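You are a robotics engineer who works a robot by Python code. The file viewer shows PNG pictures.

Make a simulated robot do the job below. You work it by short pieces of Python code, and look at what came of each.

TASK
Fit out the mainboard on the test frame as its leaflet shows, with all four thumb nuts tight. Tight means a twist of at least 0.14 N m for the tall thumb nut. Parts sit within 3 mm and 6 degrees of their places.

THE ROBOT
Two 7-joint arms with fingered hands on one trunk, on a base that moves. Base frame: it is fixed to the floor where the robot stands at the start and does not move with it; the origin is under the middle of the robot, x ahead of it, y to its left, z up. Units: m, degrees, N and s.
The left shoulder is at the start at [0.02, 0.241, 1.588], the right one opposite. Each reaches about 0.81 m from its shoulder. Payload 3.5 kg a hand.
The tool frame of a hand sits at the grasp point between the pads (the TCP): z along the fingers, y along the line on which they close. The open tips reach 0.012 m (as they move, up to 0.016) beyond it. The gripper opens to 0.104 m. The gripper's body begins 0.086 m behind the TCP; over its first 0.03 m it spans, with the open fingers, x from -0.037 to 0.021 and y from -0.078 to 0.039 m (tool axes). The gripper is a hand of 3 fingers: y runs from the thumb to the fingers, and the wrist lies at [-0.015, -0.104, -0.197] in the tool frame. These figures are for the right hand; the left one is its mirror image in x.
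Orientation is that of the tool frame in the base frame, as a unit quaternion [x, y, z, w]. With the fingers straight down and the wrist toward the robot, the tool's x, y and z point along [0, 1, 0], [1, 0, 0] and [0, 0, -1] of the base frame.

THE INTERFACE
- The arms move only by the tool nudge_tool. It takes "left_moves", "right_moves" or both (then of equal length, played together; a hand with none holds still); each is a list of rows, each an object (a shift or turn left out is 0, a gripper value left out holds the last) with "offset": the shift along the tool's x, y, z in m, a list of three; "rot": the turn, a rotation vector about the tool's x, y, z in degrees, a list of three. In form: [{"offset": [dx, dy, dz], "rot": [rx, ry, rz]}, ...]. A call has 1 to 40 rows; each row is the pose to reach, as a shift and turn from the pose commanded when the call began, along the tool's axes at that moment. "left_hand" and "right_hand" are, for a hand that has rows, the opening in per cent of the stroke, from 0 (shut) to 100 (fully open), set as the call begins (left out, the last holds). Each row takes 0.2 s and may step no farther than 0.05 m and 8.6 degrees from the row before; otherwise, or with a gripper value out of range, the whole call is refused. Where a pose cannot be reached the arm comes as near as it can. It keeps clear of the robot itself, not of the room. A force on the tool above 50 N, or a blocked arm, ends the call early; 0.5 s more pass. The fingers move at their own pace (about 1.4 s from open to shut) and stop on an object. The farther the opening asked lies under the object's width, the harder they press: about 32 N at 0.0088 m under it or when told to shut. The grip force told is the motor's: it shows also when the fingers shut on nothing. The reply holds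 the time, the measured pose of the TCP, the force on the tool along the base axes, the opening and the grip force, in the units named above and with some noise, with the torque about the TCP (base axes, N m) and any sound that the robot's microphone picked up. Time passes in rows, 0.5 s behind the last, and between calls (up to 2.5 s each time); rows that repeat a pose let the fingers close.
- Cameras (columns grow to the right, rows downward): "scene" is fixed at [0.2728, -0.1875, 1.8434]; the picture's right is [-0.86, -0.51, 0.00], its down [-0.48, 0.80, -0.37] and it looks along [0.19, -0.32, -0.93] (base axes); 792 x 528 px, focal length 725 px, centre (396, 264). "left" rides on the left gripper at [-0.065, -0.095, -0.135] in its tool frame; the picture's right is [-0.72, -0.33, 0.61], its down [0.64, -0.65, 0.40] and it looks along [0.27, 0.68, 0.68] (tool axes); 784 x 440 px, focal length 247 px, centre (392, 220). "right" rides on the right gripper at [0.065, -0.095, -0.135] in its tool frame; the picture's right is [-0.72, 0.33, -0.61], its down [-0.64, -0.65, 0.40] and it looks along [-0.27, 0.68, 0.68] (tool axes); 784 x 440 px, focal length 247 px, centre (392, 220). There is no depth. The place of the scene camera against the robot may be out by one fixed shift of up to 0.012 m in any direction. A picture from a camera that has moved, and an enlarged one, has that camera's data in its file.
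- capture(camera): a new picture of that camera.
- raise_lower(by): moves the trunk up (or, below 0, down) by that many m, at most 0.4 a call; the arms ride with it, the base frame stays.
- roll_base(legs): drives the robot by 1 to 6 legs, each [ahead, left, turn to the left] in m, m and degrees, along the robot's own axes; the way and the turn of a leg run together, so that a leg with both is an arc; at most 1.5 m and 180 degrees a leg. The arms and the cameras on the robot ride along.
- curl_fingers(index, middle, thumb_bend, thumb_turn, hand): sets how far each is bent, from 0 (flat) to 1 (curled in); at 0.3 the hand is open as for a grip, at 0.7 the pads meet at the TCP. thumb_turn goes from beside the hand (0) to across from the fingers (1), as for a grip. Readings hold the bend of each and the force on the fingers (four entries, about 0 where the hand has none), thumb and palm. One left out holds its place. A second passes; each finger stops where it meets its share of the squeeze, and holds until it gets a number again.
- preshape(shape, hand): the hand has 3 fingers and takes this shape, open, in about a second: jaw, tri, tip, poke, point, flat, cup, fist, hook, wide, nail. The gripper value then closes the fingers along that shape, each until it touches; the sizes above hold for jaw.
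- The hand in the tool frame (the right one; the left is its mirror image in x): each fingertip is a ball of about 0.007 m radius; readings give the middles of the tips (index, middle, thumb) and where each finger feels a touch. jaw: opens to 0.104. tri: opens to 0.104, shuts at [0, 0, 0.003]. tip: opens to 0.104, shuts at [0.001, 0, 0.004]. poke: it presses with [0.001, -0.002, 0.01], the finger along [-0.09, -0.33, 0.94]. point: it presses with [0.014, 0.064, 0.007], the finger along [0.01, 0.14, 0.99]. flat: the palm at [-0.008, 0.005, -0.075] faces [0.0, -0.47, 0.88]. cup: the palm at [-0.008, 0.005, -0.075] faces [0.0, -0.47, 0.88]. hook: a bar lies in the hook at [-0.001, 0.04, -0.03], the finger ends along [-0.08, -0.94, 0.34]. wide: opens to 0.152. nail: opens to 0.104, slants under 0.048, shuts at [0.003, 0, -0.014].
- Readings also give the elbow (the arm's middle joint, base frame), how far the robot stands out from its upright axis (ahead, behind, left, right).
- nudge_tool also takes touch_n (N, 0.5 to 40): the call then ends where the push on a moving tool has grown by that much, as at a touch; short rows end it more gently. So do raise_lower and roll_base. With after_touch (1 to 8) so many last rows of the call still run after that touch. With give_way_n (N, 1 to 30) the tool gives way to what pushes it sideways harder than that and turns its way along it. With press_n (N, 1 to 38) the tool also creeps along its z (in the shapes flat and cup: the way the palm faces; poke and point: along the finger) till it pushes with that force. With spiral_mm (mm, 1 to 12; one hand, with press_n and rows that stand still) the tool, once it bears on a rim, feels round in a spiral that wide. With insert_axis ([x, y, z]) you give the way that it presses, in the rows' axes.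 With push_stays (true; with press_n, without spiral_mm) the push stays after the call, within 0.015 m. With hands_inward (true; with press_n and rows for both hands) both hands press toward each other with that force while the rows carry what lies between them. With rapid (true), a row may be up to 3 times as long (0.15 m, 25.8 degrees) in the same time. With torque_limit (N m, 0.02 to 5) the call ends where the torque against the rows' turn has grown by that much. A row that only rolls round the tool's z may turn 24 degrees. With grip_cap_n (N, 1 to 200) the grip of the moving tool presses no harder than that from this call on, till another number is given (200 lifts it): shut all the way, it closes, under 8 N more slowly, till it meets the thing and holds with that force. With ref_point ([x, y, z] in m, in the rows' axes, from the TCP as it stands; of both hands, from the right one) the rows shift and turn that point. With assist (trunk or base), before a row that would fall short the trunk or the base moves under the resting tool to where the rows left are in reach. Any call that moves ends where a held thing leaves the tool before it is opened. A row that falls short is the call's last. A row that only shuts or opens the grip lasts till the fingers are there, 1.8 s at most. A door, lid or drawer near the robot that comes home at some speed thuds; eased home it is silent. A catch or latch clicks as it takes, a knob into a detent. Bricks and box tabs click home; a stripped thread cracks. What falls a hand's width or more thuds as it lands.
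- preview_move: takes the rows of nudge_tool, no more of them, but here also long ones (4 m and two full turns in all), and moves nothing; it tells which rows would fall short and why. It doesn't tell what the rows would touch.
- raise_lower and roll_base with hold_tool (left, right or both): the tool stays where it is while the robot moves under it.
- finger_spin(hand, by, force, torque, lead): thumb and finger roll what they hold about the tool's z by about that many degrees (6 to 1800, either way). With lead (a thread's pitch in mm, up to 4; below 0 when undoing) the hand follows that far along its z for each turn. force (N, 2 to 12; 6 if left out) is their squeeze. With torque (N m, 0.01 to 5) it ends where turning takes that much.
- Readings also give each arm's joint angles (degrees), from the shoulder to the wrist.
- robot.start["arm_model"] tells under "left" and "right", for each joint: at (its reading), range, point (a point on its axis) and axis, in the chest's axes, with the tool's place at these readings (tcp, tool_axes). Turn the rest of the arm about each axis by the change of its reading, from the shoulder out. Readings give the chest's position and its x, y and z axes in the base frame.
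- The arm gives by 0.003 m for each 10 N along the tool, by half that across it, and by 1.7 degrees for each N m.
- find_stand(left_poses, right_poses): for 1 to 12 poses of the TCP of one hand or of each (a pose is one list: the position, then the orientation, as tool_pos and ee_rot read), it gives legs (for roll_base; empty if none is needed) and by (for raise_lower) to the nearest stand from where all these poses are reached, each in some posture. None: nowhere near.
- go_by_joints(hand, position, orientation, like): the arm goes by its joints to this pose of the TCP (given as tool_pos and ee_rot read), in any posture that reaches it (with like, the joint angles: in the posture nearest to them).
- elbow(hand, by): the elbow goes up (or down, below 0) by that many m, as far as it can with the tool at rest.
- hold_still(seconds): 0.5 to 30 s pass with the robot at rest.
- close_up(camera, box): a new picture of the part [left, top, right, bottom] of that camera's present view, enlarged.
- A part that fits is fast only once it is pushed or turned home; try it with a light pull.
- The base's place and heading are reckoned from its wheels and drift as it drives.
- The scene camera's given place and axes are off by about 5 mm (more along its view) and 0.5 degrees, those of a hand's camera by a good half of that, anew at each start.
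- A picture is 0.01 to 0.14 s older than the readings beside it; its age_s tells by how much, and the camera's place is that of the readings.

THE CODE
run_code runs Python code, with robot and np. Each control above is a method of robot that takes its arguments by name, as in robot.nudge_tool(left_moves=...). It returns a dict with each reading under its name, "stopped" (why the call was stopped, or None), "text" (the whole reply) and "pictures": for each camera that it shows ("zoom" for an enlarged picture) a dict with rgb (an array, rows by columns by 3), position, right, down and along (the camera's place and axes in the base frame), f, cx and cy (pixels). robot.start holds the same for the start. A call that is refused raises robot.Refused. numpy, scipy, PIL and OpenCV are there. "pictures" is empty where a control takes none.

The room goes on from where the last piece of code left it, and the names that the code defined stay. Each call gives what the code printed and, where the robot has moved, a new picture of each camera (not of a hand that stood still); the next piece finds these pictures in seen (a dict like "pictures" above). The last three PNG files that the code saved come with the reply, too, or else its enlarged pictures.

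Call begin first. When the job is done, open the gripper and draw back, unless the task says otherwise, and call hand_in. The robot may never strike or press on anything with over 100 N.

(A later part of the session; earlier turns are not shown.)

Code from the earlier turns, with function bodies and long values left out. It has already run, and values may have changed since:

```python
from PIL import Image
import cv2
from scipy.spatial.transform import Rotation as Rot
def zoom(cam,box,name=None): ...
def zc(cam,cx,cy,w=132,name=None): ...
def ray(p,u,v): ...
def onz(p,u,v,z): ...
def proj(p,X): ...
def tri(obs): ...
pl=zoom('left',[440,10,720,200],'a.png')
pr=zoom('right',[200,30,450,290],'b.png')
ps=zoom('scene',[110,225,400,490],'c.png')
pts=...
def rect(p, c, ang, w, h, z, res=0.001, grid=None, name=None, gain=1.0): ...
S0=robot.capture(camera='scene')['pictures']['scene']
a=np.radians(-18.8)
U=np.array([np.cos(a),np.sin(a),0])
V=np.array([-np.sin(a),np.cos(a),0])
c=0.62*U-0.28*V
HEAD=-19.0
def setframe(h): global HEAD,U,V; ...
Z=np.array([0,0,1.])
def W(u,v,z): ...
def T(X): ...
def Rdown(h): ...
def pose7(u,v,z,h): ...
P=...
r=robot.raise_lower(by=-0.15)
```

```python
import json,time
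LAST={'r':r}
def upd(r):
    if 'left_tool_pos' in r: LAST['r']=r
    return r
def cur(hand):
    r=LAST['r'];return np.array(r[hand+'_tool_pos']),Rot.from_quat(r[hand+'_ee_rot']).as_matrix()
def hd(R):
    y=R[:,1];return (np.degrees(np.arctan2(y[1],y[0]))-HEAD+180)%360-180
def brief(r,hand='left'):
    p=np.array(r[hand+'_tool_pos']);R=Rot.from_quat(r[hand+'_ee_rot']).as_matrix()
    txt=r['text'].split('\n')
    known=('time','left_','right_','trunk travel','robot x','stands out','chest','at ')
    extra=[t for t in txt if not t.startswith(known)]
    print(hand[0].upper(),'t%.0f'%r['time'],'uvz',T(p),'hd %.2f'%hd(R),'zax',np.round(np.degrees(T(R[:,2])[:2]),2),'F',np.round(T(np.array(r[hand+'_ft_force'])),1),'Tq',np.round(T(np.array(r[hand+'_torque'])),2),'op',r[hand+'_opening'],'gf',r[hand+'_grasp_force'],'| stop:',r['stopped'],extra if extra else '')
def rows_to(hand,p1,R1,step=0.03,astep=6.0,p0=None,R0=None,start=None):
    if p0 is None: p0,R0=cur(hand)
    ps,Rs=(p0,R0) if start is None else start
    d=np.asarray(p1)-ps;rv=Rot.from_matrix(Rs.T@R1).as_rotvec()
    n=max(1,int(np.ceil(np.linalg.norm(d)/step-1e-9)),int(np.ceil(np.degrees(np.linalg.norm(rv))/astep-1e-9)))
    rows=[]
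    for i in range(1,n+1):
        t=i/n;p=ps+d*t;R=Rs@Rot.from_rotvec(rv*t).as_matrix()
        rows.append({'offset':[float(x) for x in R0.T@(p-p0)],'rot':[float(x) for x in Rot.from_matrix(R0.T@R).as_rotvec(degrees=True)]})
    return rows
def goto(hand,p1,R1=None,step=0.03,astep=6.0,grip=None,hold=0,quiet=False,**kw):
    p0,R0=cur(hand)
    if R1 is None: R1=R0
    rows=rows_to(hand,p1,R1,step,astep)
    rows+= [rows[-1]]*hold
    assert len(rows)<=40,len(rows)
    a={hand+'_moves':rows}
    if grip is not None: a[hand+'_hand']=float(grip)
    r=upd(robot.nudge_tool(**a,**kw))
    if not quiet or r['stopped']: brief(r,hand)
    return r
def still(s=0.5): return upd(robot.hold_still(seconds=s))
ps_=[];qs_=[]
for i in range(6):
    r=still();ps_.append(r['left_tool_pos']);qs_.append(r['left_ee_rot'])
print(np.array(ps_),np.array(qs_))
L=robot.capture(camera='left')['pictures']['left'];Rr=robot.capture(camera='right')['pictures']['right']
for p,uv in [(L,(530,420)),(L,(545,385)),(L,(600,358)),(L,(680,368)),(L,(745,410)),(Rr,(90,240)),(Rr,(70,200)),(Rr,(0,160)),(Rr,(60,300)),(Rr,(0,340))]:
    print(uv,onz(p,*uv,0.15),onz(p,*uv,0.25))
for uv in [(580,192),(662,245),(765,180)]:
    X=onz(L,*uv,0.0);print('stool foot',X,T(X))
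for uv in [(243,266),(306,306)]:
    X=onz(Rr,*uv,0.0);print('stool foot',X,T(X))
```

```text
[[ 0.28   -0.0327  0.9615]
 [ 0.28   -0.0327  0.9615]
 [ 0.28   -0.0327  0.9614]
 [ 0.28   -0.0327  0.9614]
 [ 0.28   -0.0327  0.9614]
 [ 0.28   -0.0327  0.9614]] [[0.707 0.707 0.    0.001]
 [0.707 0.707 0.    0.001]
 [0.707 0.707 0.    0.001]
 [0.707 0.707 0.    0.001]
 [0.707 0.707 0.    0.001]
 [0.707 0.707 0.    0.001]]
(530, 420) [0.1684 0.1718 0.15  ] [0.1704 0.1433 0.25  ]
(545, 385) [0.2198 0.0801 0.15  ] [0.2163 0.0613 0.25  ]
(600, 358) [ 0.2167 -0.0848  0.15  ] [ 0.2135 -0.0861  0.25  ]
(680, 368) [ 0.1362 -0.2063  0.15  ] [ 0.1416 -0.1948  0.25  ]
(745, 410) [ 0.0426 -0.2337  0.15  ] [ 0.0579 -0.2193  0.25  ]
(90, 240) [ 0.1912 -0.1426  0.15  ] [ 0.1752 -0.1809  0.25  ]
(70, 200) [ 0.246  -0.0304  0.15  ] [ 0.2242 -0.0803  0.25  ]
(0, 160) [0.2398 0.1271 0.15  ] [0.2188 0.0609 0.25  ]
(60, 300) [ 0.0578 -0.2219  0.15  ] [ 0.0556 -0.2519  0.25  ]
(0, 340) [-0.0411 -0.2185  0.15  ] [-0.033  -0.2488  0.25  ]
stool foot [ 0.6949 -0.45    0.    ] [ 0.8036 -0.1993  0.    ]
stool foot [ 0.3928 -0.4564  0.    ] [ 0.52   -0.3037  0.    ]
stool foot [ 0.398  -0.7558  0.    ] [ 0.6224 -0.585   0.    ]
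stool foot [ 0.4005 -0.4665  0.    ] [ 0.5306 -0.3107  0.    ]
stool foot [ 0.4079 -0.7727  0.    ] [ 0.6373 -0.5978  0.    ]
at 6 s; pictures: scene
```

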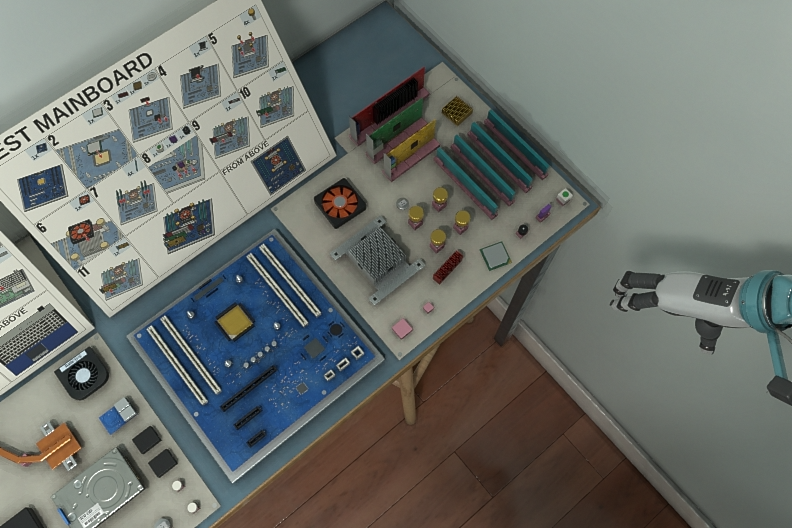

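```python
pL,RL=cur('left');pR,RR=cur('right')
r=goto('left',[0.25,0.15,1.2],RL,step=0.04)
r=goto('right',[0.25,-0.27,1.2],RR,step=0.04)
print(r['left_joint angles'],r['right_joint angles'],r['left_elbow'],r['right_elbow'],r['stands out'])
for by in (-0.1,-0.1,-0.1):
    r=upd(robot.raise_lower(by=by));print(r['stopped'],r['chest position'],r['chest axes'],r['stands out'],r['trunk travel left (down, up)'],r['left_tool_pos'],r['right_tool_pos'],r['left_elbow'],r['right_elbow'])
```

```text
L t7 uvz [0.2679 0.0783 0.9847] hd 19.00 zax [ 0.1  -0.05] F [ 0.2 -0.9 -0.5] Tq [0.03 0.02 0.  ] op 0.1036 gf 0.1 | stop: None ["left hand out of reach, approached as far as the arm can: row 1 (row 1: the arm would meet the robot's body; short by 0.006 m and 0.0 degrees)", "left joints allow a turn about the tool's z of: [270.0, 0.0]"]
R t8 uvz [ 0.3202 -0.3161  1.1035] hd 18.84 zax [-0.05 -0.1 ] F [-0.  -0.2  0.5] Tq [ 0.01 -0.02  0.02] op 0.1037 gf 0.1 | stop: None ['right hand out of reach, approached as far as the arm can: row 6 (row 6: joint 4 at its end (1 is at the shoulder); short by 0.013 m and 0.0 degrees)', "right joints allow a turn about the tool's z of: [0.0, -250.0]"]
[14.2, 10.8, -73.2, 110.0, -19.6, -92.6, 71.6] [-40.3, 12.3, 48.7, 144.2, -128.9, 78.6, 164.8] [0.103, 0.2698, 1.1455] [-0.1524, -0.3274, 1.2104] [0.355, 0.24, 0.332, 0.462]
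None [0.0156, 0.0005, 1.3385] [[0.999, 0.0, -0.0456], [0.0, 1.0, -0.0001], [0.0456, 0.0001, 0.999]] [0.353, 0.24, 0.329, 0.47] [-0.432, 0.322] [0.275, -0.0131, 0.879] [0.1991, -0.4037, 0.9999] [0.0899, 0.2633, 1.0415] [-0.0554, -0.244, 1.0491]
None [0.0373, -0.0002, 1.2389] [[0.9947, 0.0, -0.1026], [0.0, 1.0, 0.0], [0.1026, 0.0, 0.9947]] [0.349, 0.24, 0.331, 0.471] [-0.332, 0.422] [0.2696, -0.0137, 0.766] [0.2012, -0.4047, 0.891] [0.1086, 0.2682, 0.9379] [-0.0323, -0.2312, 0.9477]
the arm was blocked (arm near the robot's body); the commanded pose is now the measured one [0.0396, 0.0009, 1.2262] [[0.9938, 0.0, -0.1111], [0.0, 1.0, -0.0001], [0.1111, 0.0001, 0.9938]] [0.348, 0.24, 0.33, 0.472] [-0.319, 0.435] [0.2674, -0.0152, 0.7497] [0.2003, -0.4051, 0.8772] [0.0991, 0.266, 0.9237] [-0.0349, -0.2318, 0.935]
at 13 s; pictures: scene, right, left
```

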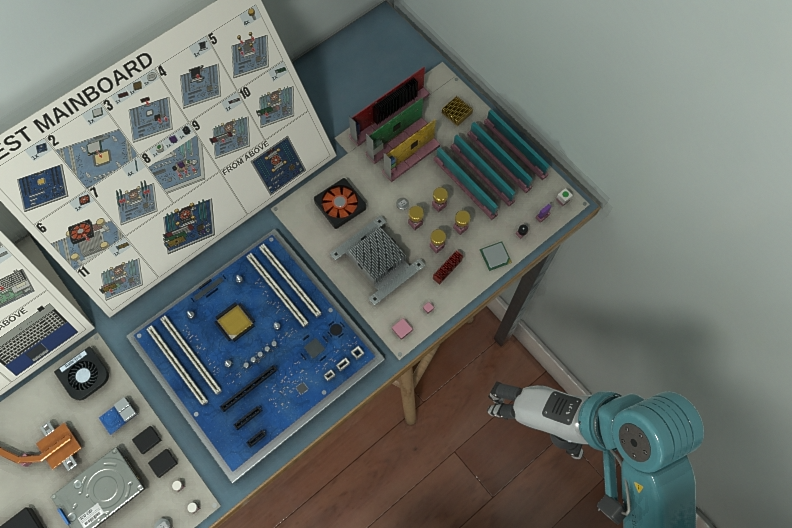

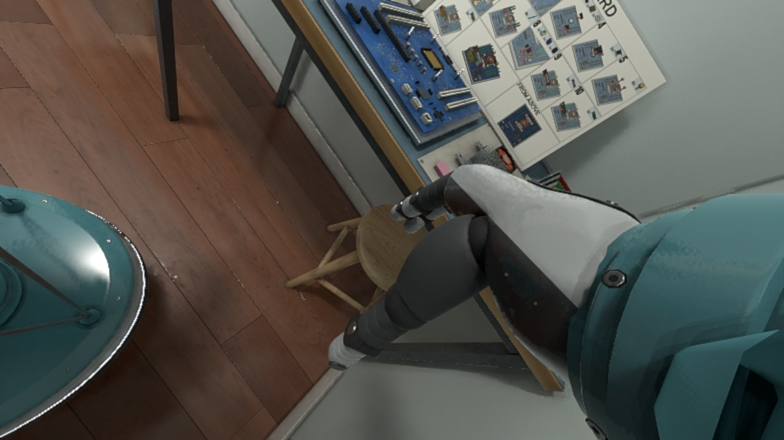

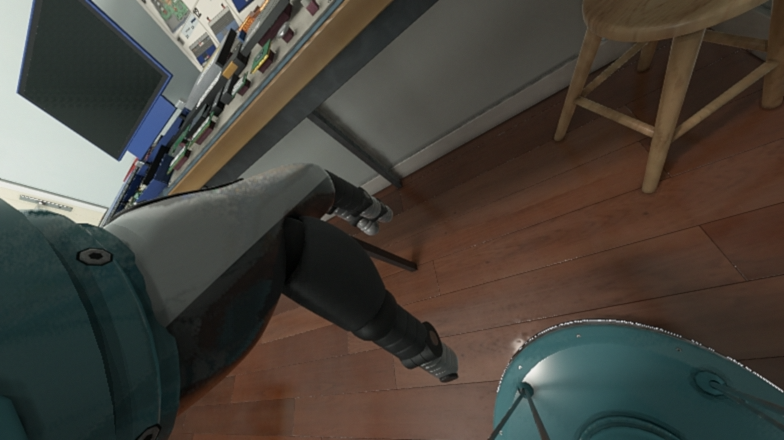

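```python
r=upd(robot.raise_lower(by=0.2));print(r['stopped'],r['chest position'],r['left_tool_pos'],r['right_tool_pos'],r['left_joint angles'],r['right_joint angles'])
AM=robot.start['arm_model']
def fk(hand,q,chest=None):
    m=AM[hand];R=np.eye(3);t=np.zeros(3);pts=[];axs=[]
    for i in range(7):
        a=np.array(m['axis'][i]);a=a/np.linalg.norm(a);p=np.array(m['point'][i])
        pts.append(R@p+t);axs.append(R@a)
        th=np.radians(q[i]-m['at'][i]);K=np.array([[0,-a[2],a[1]],[a[2],0,-a[0]],[-a[1],a[0],0]])
        Ri=np.eye(3)+np.sin(th)*K+(1-np.cos(th))*K@K
        t=R@(p-Ri@p)+t;R=R@Ri
    P=R@np.array(m['tcp'])+t;RT=R@np.array(m['tool_axes']).T
    pts=np.array(pts);axs=np.array(axs)
    if chest is not None:
        c,C=chest;P=C@P+c;RT=C@RT;pts=pts@C.T+c;axs=axs@C.T
    return P,RT,pts,axs
def chest_now():
    r=LAST['r'];return np.array(r['chest position']),np.array(r['chest axes']).T
for h in ('left','right'):
    P,RT,pts,_=fk(h,r[h+'_joint angles'],chest_now());print(P,r[h+'_tool_pos'],pts[3],r[h+'_elbow'])
def ik(hand,p,R,chest,q0,elbow_out=0.0,it=60):
    q=np.array(q0,float);rg=np.array(AM[hand]['range'])
    for k in range(it):
        P,RT,pts,axs=fk(hand,q,chest)
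        e=np.r_[p-P,Rot.from_matrix(R@RT.T).as_rotvec()*0.2]
        J=np.vstack([np.cross(axs,P-pts).T,axs.T*0.2])
        Jp=J.T@np.linalg.inv(J@J.T+1e-4*np.eye(6))
        dq=np.degrees(Jp@e)
        if k<it-10: dq+=(np.eye(7)-Jp@J)@(np.array(q0)-q)*0.1
        dq*=min(1,15/np.abs(dq).max())
        q=np.clip(q+dq,rg[:,0]+2,rg[:,1]-2)
    P,RT,pts,axs=fk(hand,q,chest)
    return q,np.linalg.norm(p-P),np.degrees(np.linalg.norm(Rot.from_matrix(R@RT.T).as_rotvec())),pts
def chest_at(bu,bv,bh,z):
    zs=[1.13,1.226,1.339,1.44,1.588];xs=[0.066,0.038,0.0135,0.0025,0];ps=[0.185,0.111,0.0456,0.015,0.001]
    x=np.interp(z,zs,xs);pt=np.interp(z,zs,ps)
    C=Rot.from_euler('ZY',[np.radians(HEAD+bh),pt]).as_matrix()
    a=np.radians(HEAD+bh)
    return W(bu,bv,z)+x*np.array([np.cos(a),np.sin(a),0]),C
PL={'cpu':(0.54,-0.47,0.83,-16),'cpuP':(0.71,-0.113,0.845,-90),'red':(0.57,-0.41,0.83,10),'redP':(0.775,-0.113,0.85,0),'gold':(0.765,-0.60,0.835,-90),'goldP':(0.603,-0.177,0.845,-90),'d4':(0.66,-0.625,0.86,-90),'d1P':(0.71,-0.012,0.87,-90),'d1Pup':(0.71,-0.012,0.97,-90),'but':(0.54,-0.62,0.85,-90),'butP':(0.56,-0.22,0.85,-90),'nut':(0.76,-0.155,0.9,-45),'card':(0.84,-0.5,0.88,0),'cardP':(0.55,-0.06,0.88,0)}
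for st in [(0.24,-0.30,-20,1.28),(0.24,-0.28,-35,1.28),(0.24,-0.25,-50,1.28),(0.24,-0.33,0,1.28)]:
    ch=chest_at(*st);print(st)
    for k,(u,v,z,h) in PL.items():
        q,e,ea,pts=ik('left',W(u,v,z),Rdown(h),ch,[40,30,-50,80,0,-60,40])
        print('  ',k,np.round(q),'err %.3f %.1f'%(e,ea),'elbow',np.round(T(pts[3]),2))
```

```text
None [0.0063, 0.0001, 1.4242] [0.2692, -0.0138, 0.9489] [0.201, -0.4054, 1.0757] [11.9, 9.7, -70.1, 106.6, -16.4, -90.5, 69.3] [-12.5, -5.9, 59.1, 141.6, -142.2, 105.5, 141.0]
[ 0.2689 -0.013   0.9483] [0.2692, -0.0138, 0.9489] [0.0927 0.2648 1.1292] [0.0928, 0.2614, 1.1311]
[ 0.2011 -0.4052  1.076 ] [0.201, -0.4054, 1.0757] [-0.0303 -0.2339  1.1262] [-0.0315, -0.2341, 1.1258]
(0.24, -0.3, -20, 1.28)
   cpu [ 17.  -2. -66.  97. -24. -91.  67.] err 0.000 0.0 elbow [ 0.43 -0.15  0.99]
   cpuP [  6.  49. -10.  94.  82. -70. -68.] err 0.000 0.0 elbow [0.47 0.11 1.08]
   red [  14.   -1.  -59.   99.  -30. -102.   81.] err 0.000 0.0 elbow [ 0.42 -0.14  0.98]
   redP [ 13.  55. -34. 109.  16. -64.  65.] err 0.000 0.0 elbow [0.5  0.12 1.1 ]
   gold [ 60. -16. -47.  19.  58. -45. -53.] err 0.049 3.4 elbow [ 0.56 -0.27  1.13]
   goldP [ 23.  71. -60. 119.  74. -34. -36.] err 0.000 0.0 elbow [0.51 0.15 1.17]
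   d4 [ 55. -21. -43.  31.  44. -51. -39.] err 0.009 0.7 elbow [ 0.53 -0.29  1.12]
   d1P [ -1.  45.  15.  89.  81. -88. -81.] err 0.000 0.0 elbow [0.45 0.11 1.07]
   d1Pup [ 43.  92. -62. 100. 128. -55. -82.] err 0.000 0.0 elbow [0.49 0.19 1.28]
   but [ 44. -12. -67.  65.  35. -55.  -6.] err 0.000 0.0 elbow [ 0.52 -0.24  1.06]
   butP [ 33.  67. -75. 126.  52. -34. -11.] err 0.000 0.0 elbow [0.53 0.14 1.16]
   nut [ 32.  69. -51. 111.  53. -41.  18.] err 0.000 0.0 elbow [0.53 0.14 1.17]
   card [ 62. -16. -47.  27.  -2. -62.  66.] err 0.000 0.0 elbow [ 0.57 -0.27  1.14]
   cardP [  7.  86. -75. 142. -19. -74. 115.] err 0.040 5.2 elbow [0.48 0.19 1.23]
(0.24, -0.28, -35, 1.28)
   cpu [ 15.   4. -59. 103. -26. -96.  73.] err 0.000 0.0 elbow [ 0.47 -0.15  0.98]
   cpuP [ 20.  90. -66. 104. 138. -21. -90.] err 0.000 0.0 elbow [0.6  0.13 1.26]
   red [  10.    4.  -51.  106.  -32. -107.   87.] err 0.000 0.0 elbow [ 0.45 -0.14  0.98]
   redP [ 12.  82. -53. 119.  11. -58. 104.] err 0.000 0.0 elbow [0.61 0.12 1.21]
   gold [ 64.  -9. -22.  11.  49. -46. -60.] err 0.001 0.3 elbow [ 0.6  -0.31  1.15]
   goldP [ 23.  87. -77. 126.  39. -12.   6.] err 0.000 0.0 elbow [0.6  0.12 1.24]
   d4 [ 50.   1. -52.  59.  45. -55. -17.] err 0.000 0.0 elbow [ 0.59 -0.25  1.08]
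   d1P [ 16. 101. -73.  98.  -6.  33.  51.] err 0.000 0.0 elbow [0.59 0.14 1.31]
   d1Pup [ 19. 117. -69. 109.  -6.  38.  58.] err 0.000 0.0 elbow [0.56 0.13 1.39]
   but [ 44.   2. -65.  78.  31. -57.   8.] err 0.000 0.0 elbow [ 0.57 -0.24  1.05]
   butP [ 21.  80. -75. 134.  19. -25.  26.] err 0.000 0.0 elbow [0.61 0.11 1.2 ]
   nut [ 27.  92. -65. 121.  28. -25.  59.] err 0.000 0.0 elbow [0.6  0.13 1.27]
   card [ 50.   5. -41.  59.  -3. -79.  68.] err 0.000 0.0 elbow [ 0.61 -0.23  1.08]
   cardP [ -2.  88. -87. 142. -33. -86. 135.] err 0.049 7.1 elbow [0.59 0.14 1.24]
(0.24, -0.25, -50, 1.28)
   cpu [  12.    9.  -52.  108.  -27. -101.   79.] err 0.000 0.0 elbow [ 0.51 -0.16  0.98]
   cpuP [  37.  101. -101.  110.   27.   16.   25.] err 0.000 0.0 elbow [0.67 0.08 1.3 ]
   red [   5.    7.  -43.  111.  -33. -112.   92.] err 0.000 0.0 elbow [ 0.48 -0.14  0.98]
   redP [ 21.  95. -81. 125.   0. -58. 134.] err 0.000 0.0 elbow [0.69 0.06 1.28]
   gold [ 48.  17. -36.  51.  54. -52. -32.] err 0.000 0.0 elbow [ 0.65 -0.25  1.08]
   goldP [ 18.  95. -89. 131. -50. -19.  99.] err 0.000 0.0 elbow [0.69 0.06 1.28]
   d4 [ 47.  19. -52.  73.  44. -54.  -2.] err 0.000 0.0 elbow [ 0.65 -0.24  1.07]
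   d1P [  38.  110. -112.  102.   24.   34.   23.] err 0.000 0.0 elbow [0.65 0.1  1.34]
   d1Pup [  34.  127. -100.  113.    9.   38.   40.] err 0.000 0.0 elbow [0.6  0.1  1.42]
   but [ 42.  15. -61.  87.  27. -59.  19.] err 0.000 0.0 elbow [ 0.62 -0.24  1.05]
   butP [  8.  87. -77. 138. -26. -30.  73.] err 0.000 0.0 elbow [0.69 0.06 1.24]
   nut [ 46. 107. -98. 127.  -8. -24.  99.] err 0.000 0.0 elbow [0.65 0.09 1.32]
   card [ 41.  20. -33.  75.  -1. -87.  73.] err 0.000 0.0 elbow [ 0.64 -0.22  1.06]
   cardP [ -17.   81.  -87.  142.  -40. -100.  150.] err 0.034 5.7 elbow [0.66 0.08 1.21]
(0.24, -0.33, 0, 1.28)
   cpu [ 19.  -8. -73.  91. -20. -83.  58.] err 0.000 0.0 elbow [ 0.37 -0.16  1.  ]
   cpuP [ 36.  28. -28.  71.  73. -82. -78.] err 0.000 0.0 elbow [0.45 0.04 1.06]
   red [ 17.  -8. -67.  91. -28. -94.  73.] err 0.000 0.0 elbow [ 0.36 -0.16  0.99]
   redP [ 34.  32. -45.  91.  19. -63.  42.] err 0.000 0.0 elbow [0.44 0.05 1.06]
   gold [ 58. -17. -60.  19.  62. -47. -54.] err 0.201 16.4 elbow [ 0.52 -0.2   1.12]
   goldP [ 27.  42. -45. 103.  74. -66. -55.] err 0.000 0.0 elbow [0.4  0.1  1.07]
   d4 [ 60. -21. -50.  12.  53. -48. -53.] err 0.249 19.6 elbow [ 0.52 -0.22  1.14]
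   d1P [ 37.  35. -19.  65.  76. -91. -89.] err 0.000 0.0 elbow [0.45 0.07 1.08]
   d1Pup [  42.   40.  -17.   78.   81. -100.  -76.] err 0.000 0.0 elbow [0.45 0.1  1.11]
   but [ 44. -21. -74.  50.  44. -53. -23.] err 0.081 6.4 elbow [ 0.46 -0.22  1.07]
   butP [ 31.  44. -58. 112.  68. -58. -41.] err 0.000 0.0 elbow [0.4  0.1  1.08]
   nut [ 42.  36. -45.  91.  57. -59. -11.] err 0.000 0.0 elbow [0.46 0.07 1.09]
   card [ 67. -21. -54.   8.   1. -50.  61.] err 0.206 14.3 elbow [ 0.54 -0.22  1.17]
   cardP [  8.  71. -52. 138.   4. -65.  76.] err 0.000 0.0 elbow [0.31 0.19 1.16]
at 16 s; pictures: scene, right, left
```

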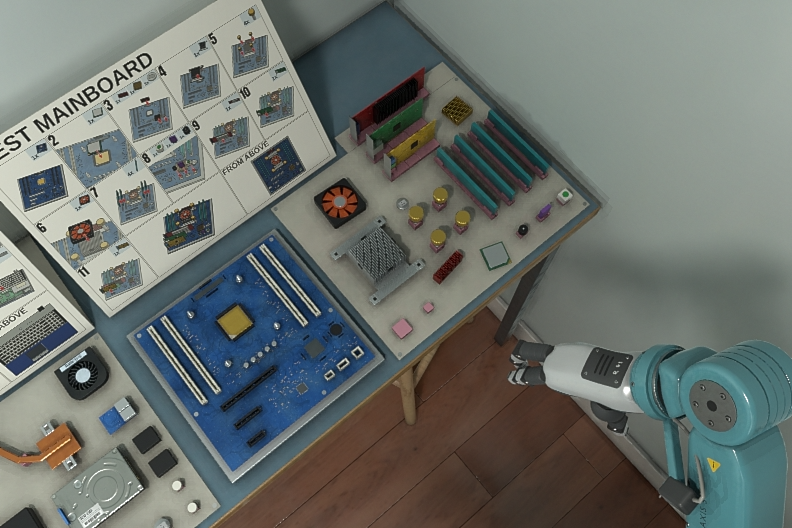

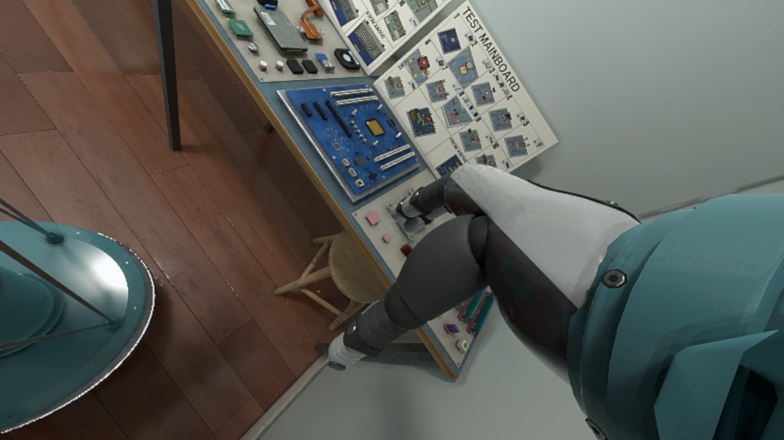

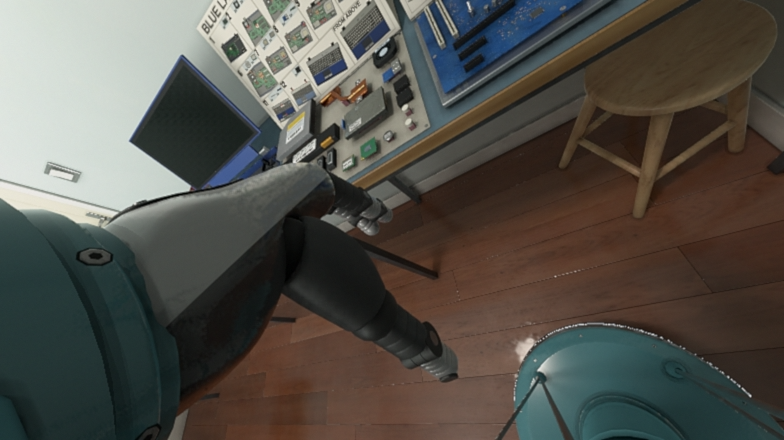

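```python
import pickle
def mosaic(cam,box,s=6):
    Wd,Hd=(792,528) if cam=='scene' else (784,440)
    tw,th=Wd/s,Hd/s
    x0,y0,x1,y1=box
    nx=int(np.ceil((x1-x0)/(tw-4)));ny=int(np.ceil((y1-y0)/(th-4)))
    out=np.zeros((int((y1-y0)*s),int((x1-x0)*s),3),np.uint8);base=None
    for j in range(ny):
        for i in range(nx):
            a=int(min(x0+i*int(tw-4),Wd-np.ceil(tw)));b=int(min(y0+j*int(th-4),Hd-np.ceil(th)))
            p=robot.close_up(camera=cam,box=[a,b,a+int(np.ceil(tw)),b+int(np.ceil(th))])['pictures']['zoom']
            f0=725.3 if cam=='scene' else 247.0
            if base is None: base={k:p[k] for k in ('position','right','down','along')};base.update(f=f0*s,cx=(Wd/2-x0)*s,cy=(Hd/2-y0)*s)
            k=base['f']/p['f']
            M=np.array([[k,0,base['cx']-k*p['cx']+0.5*k-0.5],[0,k,base['cy']-k*p['cy']+0.5*k-0.5]])
            w=cv2.warpAffine(p['rgb'],M,(out.shape[1],out.shape[0]),flags=cv2.INTER_CUBIC)
            m=np.zeros(p['rgb'].shape[:2],np.uint8);m[3:-3,3:-3]=1
            m=cv2.warpAffine(m,M,(out.shape[1],out.shape[0]),flags=cv2.INTER_NEAREST)>0
            out[m]=w[m]
    base['rgb']=out
    return base
t0=time.time()
M0=mosaic('scene',[105,50,617,494])
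print(time.time()-t0,M0['rgb'].shape)
pickle.dump(M0,open('M0.pkl','wb'))
rect(M0,W(0.66,-0.113,0),HEAD,0.30,0.30,0.838,0.0003,None,'a.png',1.4)
rect(M0,W(0.68,-0.46,0),HEAD,0.42,0.40,0.824,0.0004,None,'b.png',1.4);
```

```text
22.006998300552368 (2664, 3072, 3)
at 16 s; pictures: a.png, b.png
```

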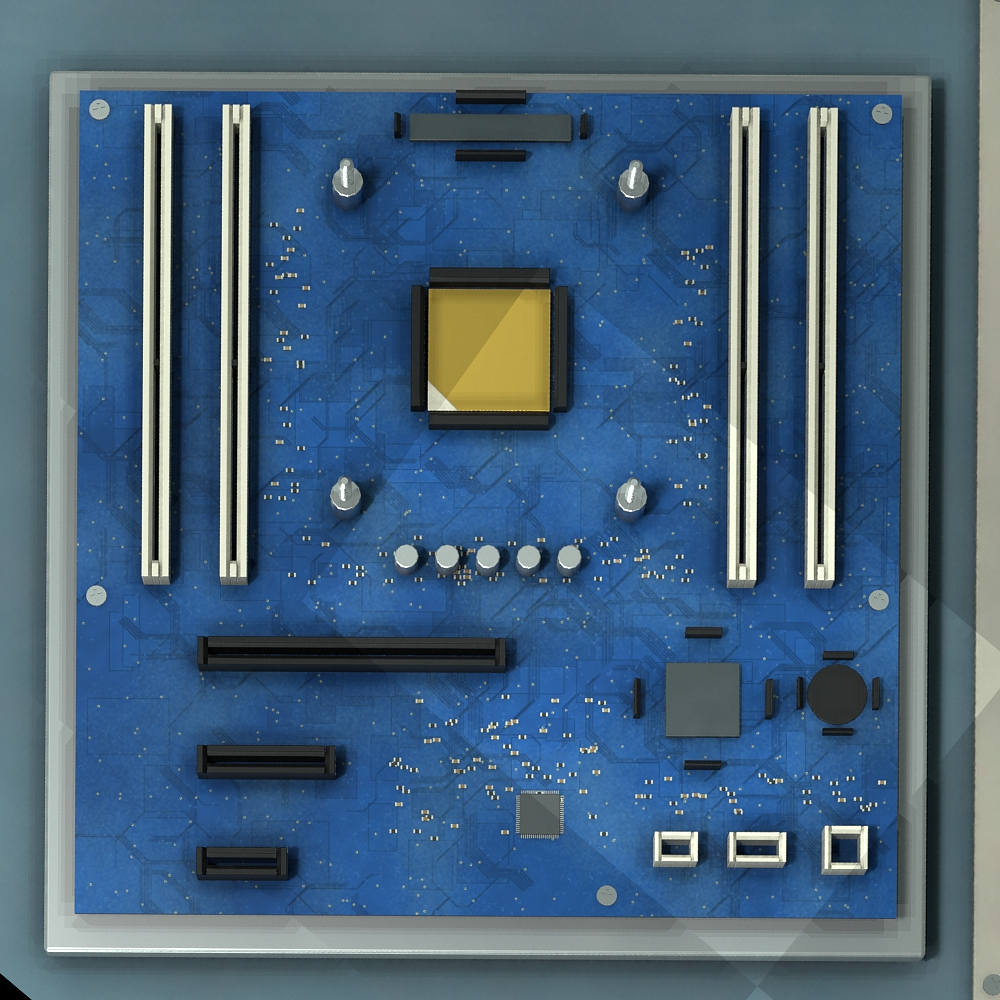

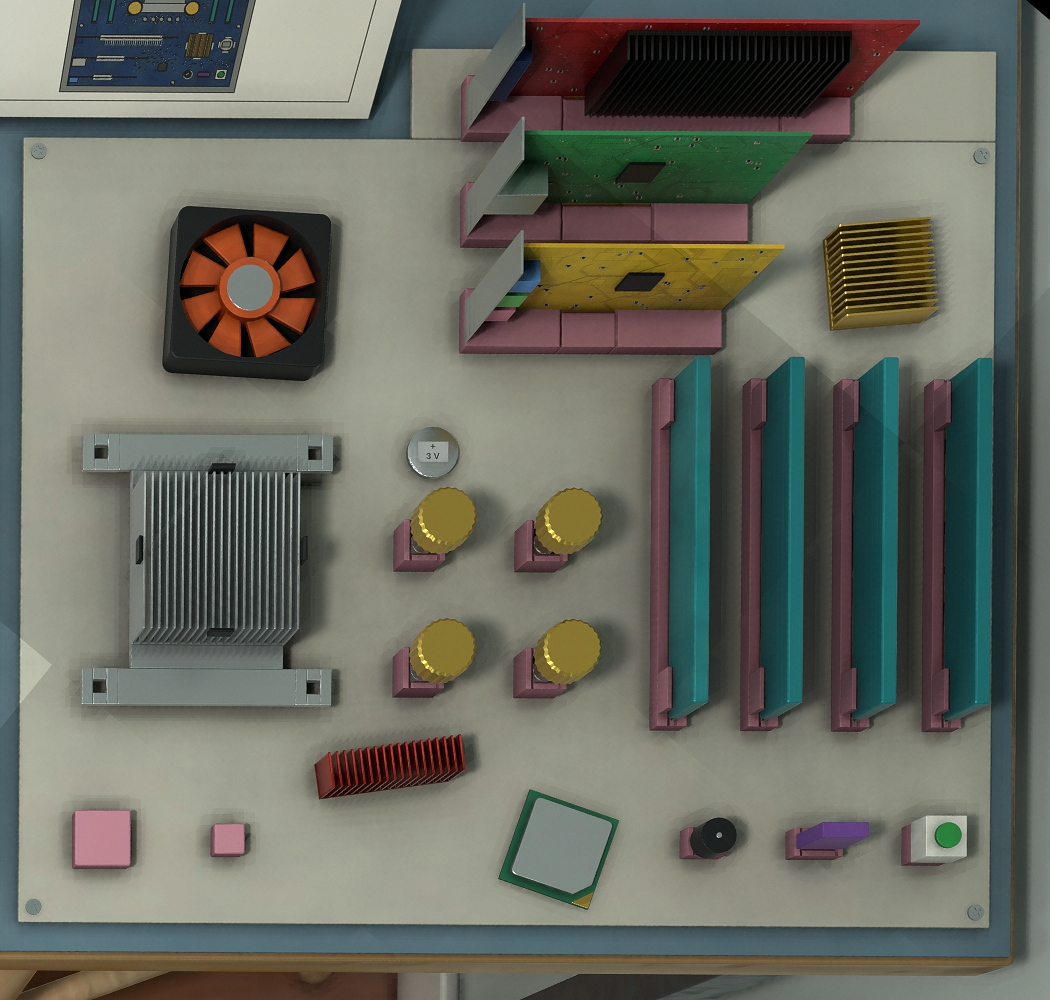

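```python
pL,RL=cur('left')
r=goto('left',[0.42,0.05,1.02],RL,step=0.04)
r=goto('left',[0.48,-0.05,1.12],Rdown(-40),step=0.04)
print(r['left_joint angles'])
tp=np.array([0.50,-0.25,1.2]);x=np.array(S0['position'])-tp;x/=np.linalg.norm(x)
z=np.array([1,0,0.]);z-=x*(x@z);z/=np.linalg.norm(z);y=np.cross(z,x)
Rside=np.array([x,y,z]).T
rows=rows_to('left',tp,Rside,0.03,6)
print(len(rows),robot.preview_move(left_moves=rows)['text'])
```

```text
L t17 uvz [0.3808 0.1839 1.0216] hd 18.92 zax [-5.15 -1.68] F [-0.3 -0.2  0.5] Tq [-0.04  0.02  0.03] op 0.1036 gf 0.1 | stop: None ["left joints allow a turn about the tool's z of: [150.0, -50.0]", 'stops so far: 1']
L t20 uvz [0.469 0.108 1.119] hd -39.90 zax [0.35 0.1 ] F [-0.2 -0.3  0.7] Tq [-0.02 -0.02 -0.01] op 0.1036 gf 0.2 | stop: None ["left joints allow a turn about the tool's z of: [60.0, -100.0]", 'stops so far: 1']
[51.8, 8.3, -54.6, 85.2, 47.3, -71.5, -2.3]
19 left hand would fall short: row 19 (row 19: the arm would meet the robot's body; short by 0.012 m and 6.0 degrees; the last pose is in reach with the trunk moved by -0.05 m; with assist the robot looks for a place from which the rows are in reach)
left fingertips at the last pose, as now bent (base frame): [[0.506, -0.307, 1.201], [0.501, -0.307, 1.217], [0.503, -0.191, 1.195]]
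at 20 s; pictures: scene, left
```

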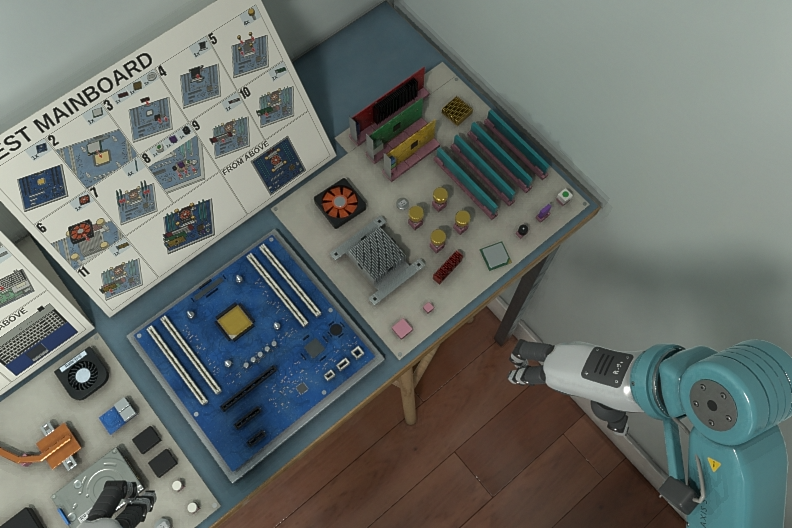

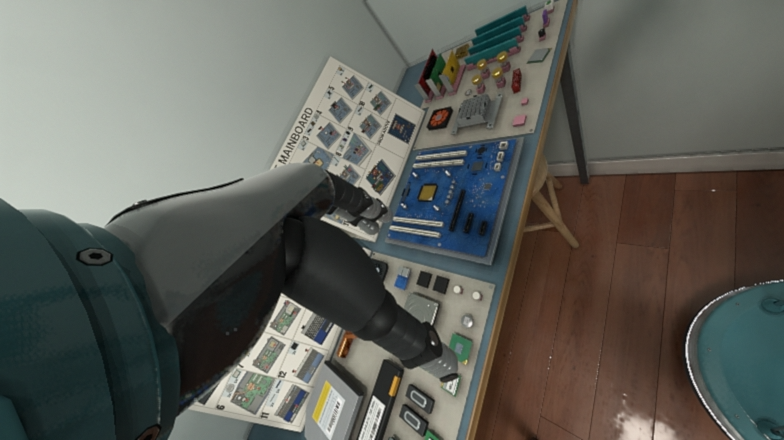

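```python
tp=np.array([0.57,-0.22,1.2]);x=np.array(S0['position'])-tp;x/=np.linalg.norm(x)
z=np.array([1,-0.2,0.]);z-=x*(x@z);z/=np.linalg.norm(z);y=np.cross(z,x)
Rside=np.array([x,y,z]).T
rows=rows_to('left',tp,Rside,0.03,6)
pv=robot.preview_move(left_moves=rows)['text'];print(pv)
if 'fall short' not in pv:
    r=goto('left',tp,Rside);print(r['left_joint angles'])
    print(proj(S0,np.array(r['left_tool_pos'])))
```

```text
every row is in reach
left fingertips at the last pose, as now bent (base frame): [[0.565, -0.277, 1.193], [0.558, -0.277, 1.209], [0.584, -0.162, 1.203]]
L t25 uvz [ 0.6105 -0.0208  1.1985] hd -82.55 zax [51.73  5.8 ] F [0.2 0.6 0.1] Tq [0.01 0.01 0.01] op 0.1036 gf 0.0 | stop: None ["left joints allow a turn about the tool's z of: [10.0, 0.0]", 'stops so far: 1']
[56.1, -19.7, -97.3, 28.8, -106.4, -43.5, 67.4]
[134.6057 341.8387]
at 25 s; pictures: scene, left
```

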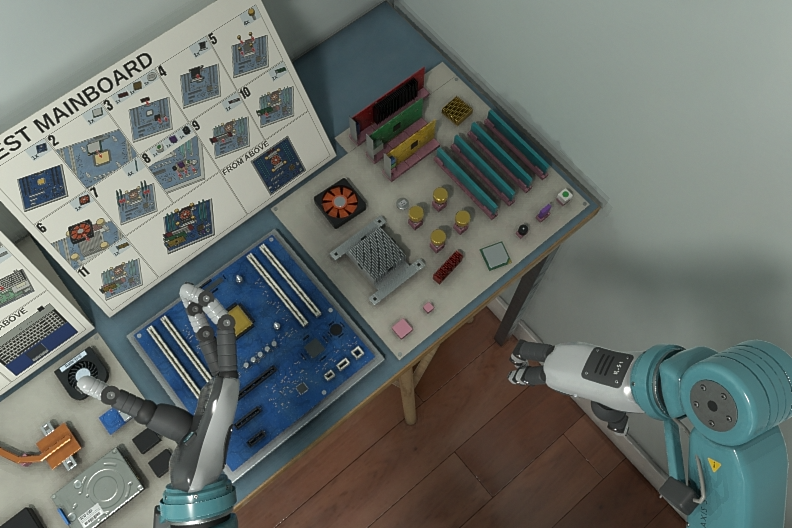

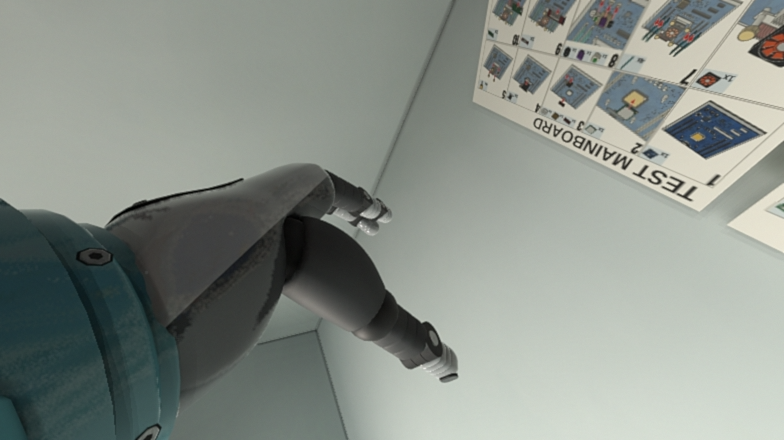

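```python
def planeview(p,O,A,B,w,h,res,grid=None,gain=1.3):
    # picture right = A, down = B, centre O
    Wd,Hd=int(round(w/res)),int(round(h/res))
    jj,ii=np.meshgrid(np.arange(Wd)+.5,np.arange(Hd)+.5)
    X=O+((jj-Wd/2)*res)[...,None]*A+((ii-Hd/2)*res)[...,None]*B
    uv=proj(p,X.reshape(-1,3)).reshape(Hd,Wd,2).astype(np.float32)-0.5
    im=cv2.remap(p['rgb'],uv[...,0],uv[...,1],cv2.INTER_CUBIC)
    im=np.clip(im.astype(float)*gain,0,255).astype(np.uint8)
    return im
def grip(hand,pct,n=1,quiet=True,**kw):
    r=upd(robot.nudge_tool(**{hand+'_moves':[{'offset':[0,0,0]}]*n,hand+'_hand':float(pct)},**kw))
    if not quiet: brief(r,hand)
    return r
def profile(label):
    p,R=cur('left');uv=proj(S0,p-R[:,2]*0.04)
    pic=zc('scene',uv[0],uv[1],300)
    res=0.00035
    im=planeview(pic,p-R[:,2]*0.045,R[:,1],R[:,2],0.15,0.14,res)
    Hd,Wd=im.shape[:2]
    for y in np.arange(-0.06,0.061,0.02):
        x=int(Wd/2+y/res);cv2.line(im,(x,0),(x,Hd),(255,255,0) if abs(y)>1e-6 else (255,0,0),1)
    for z in np.arange(-0.10,0.021,0.02):
        yy=int(Hd/2+(z+0.045)/res);cv2.line(im,(0,yy),(Wd,yy),(255,255,0) if abs(z)>1e-6 else (255,0,0),1)
    for t in LAST['r']['left_fingertips']:
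        cv2.circle(im,(int(Wd/2+t[1]/res),int(Hd/2+(t[2]+0.045)/res)),3,(0,255,0),-1)
    cv2.putText(im,label,(5,15),0,0.5,(255,255,255),2)
    return im
TIPS={}
for sh,fn in (('jaw','a.png'),('tip','b.png'),('nail','c.png')):
    r=upd(robot.preshape(shape=sh,hand='left'))
    ims=[]
    for pct in (60,45,30,20,10,0):
        r=grip('left',pct,n=3)
        print(sh,pct,r['left_opening'],r['left_fingertips'],r['left_bend'],r['left_grasp_force'])
        TIPS[sh,pct]=r['left_fingertips']
        ims.append(profile('%s %d'%(sh,pct)))
    Image.fromarray(np.vstack([np.hstack(ims[:3]),np.hstack(ims[3:])])).save(fn)
```

```text
jaw 60 0.0622 [[-0.0055, 0.038, 0.0044], [0.0112, 0.0383, 0.004], [0.0003, -0.0385, 0.003]] [0.46, 0.46, 0.46, 0.99] 0.1
jaw 45 0.0453 [[-0.0063, 0.0296, 0.0045], [0.0112, 0.0304, 0.0042], [0.0, -0.0308, 0.0026]] [0.52, 0.52, 0.53, 1.0] 0.0
jaw 30 0.0327 [[-0.0054, 0.0222, 0.0045], [0.0107, 0.0231, 0.0035], [0.0, -0.0223, 0.0021]] [0.58, 0.58, 0.57, 1.0] 0.0
jaw 20 0.0193 [[-0.0053, 0.0168, 0.0037], [0.0115, 0.0169, 0.004], [-0.0004, -0.0191, 0.0032]] [0.62, 0.62, 0.63, 1.0] 0.0
jaw 10 0.0095 [[-0.006, 0.0132, 0.0045], [0.0115, 0.0124, 0.0037], [0.0008, -0.0122, 0.0031]] [0.66, 0.66, 0.67, 1.0] 0.0
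jaw 0 0.0001 [[-0.0054, 0.0052, 0.0037], [0.0111, 0.0016, 0.0019], [0.0003, 0.0014, 0.0007]] [0.7, 0.72, 0.7, 1.0] 31.5
tip 60 0.0614 [[0.0002, 0.038, 0.0042], [0.0087, -0.0044, -0.0473], [0.0004, -0.0395, 0.0039]] [0.46, 0.93, 0.47, 1.0] 0.2
tip 45 0.0467 [[-0.0004, 0.0305, 0.0041], [0.0087, -0.0044, -0.0473], [0.0002, -0.031, 0.0024]] [0.52, 0.93, 0.51, 1.0] 0.2
tip 30 0.0309 [[0.0001, 0.0225, 0.0041], [0.0087, -0.0044, -0.0473], [0.0005, -0.0223, 0.003]] [0.58, 0.93, 0.58, 1.0] 0.0
tip 20 0.0187 [[0.0, 0.0177, 0.0041], [0.0087, -0.0044, -0.0473], [0.0004, -0.018, 0.0032]] [0.61, 0.93, 0.63, 1.0] 0.0
tip 10 0.0102 [[-0.0012, 0.0113, 0.0042], [0.0087, -0.0044, -0.0473], [-0.0004, -0.0097, 0.0023]] [0.67, 0.93, 0.67, 1.0] 0.0
tip 0 0.0001 [[-0.0028, -0.0037, 0.0007], [0.0093, -0.0037, -0.0537], [0.0074, 0.0024, -0.0007]] [0.73, 0.98, 0.73, 1.0] 31.9
nail 60 0.0623 [[0.0, 0.0379, -0.0041], [0.0095, -0.0035, -0.0467], [-0.0004, -0.0393, -0.0042]] [0.49, 0.93, 0.38, 1.0] 0.1
nail 45 0.0462 [[-0.0006, 0.0304, -0.0136], [0.0084, -0.0028, -0.0468], [-0.0016, -0.031, -0.0151]] [0.61, 0.93, 0.39, 1.0] 0.0
nail 30 0.0312 [[-0.0021, 0.0232, -0.0139], [0.0087, -0.0037, -0.0469], [-0.0012, -0.0234, -0.0143]] [0.7, 0.93, 0.5, 1.0] 0.0
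nail 20 0.0204 [[-0.0025, 0.0169, -0.0129], [0.0087, -0.0037, -0.0469], [-0.002, -0.018, -0.0151]] [0.72, 0.93, 0.5, 1.0] 0.1
nail 10 0.0094 [[-0.003, 0.0123, -0.014], [0.0093, -0.0028, -0.0473], [-0.0032, -0.013, -0.0149]] [0.74, 0.93, 0.5, 1.0] 0.0
nail 0 0.0 [[-0.0036, 0.0032, -0.0134], [0.0097, -0.0027, -0.053], [-0.0019, -0.0065, -0.0152]] [0.77, 0.97, 0.52, 1.0] 32.2
at 54 s; pictures: scene, left, a.png, b.png, c.png
```

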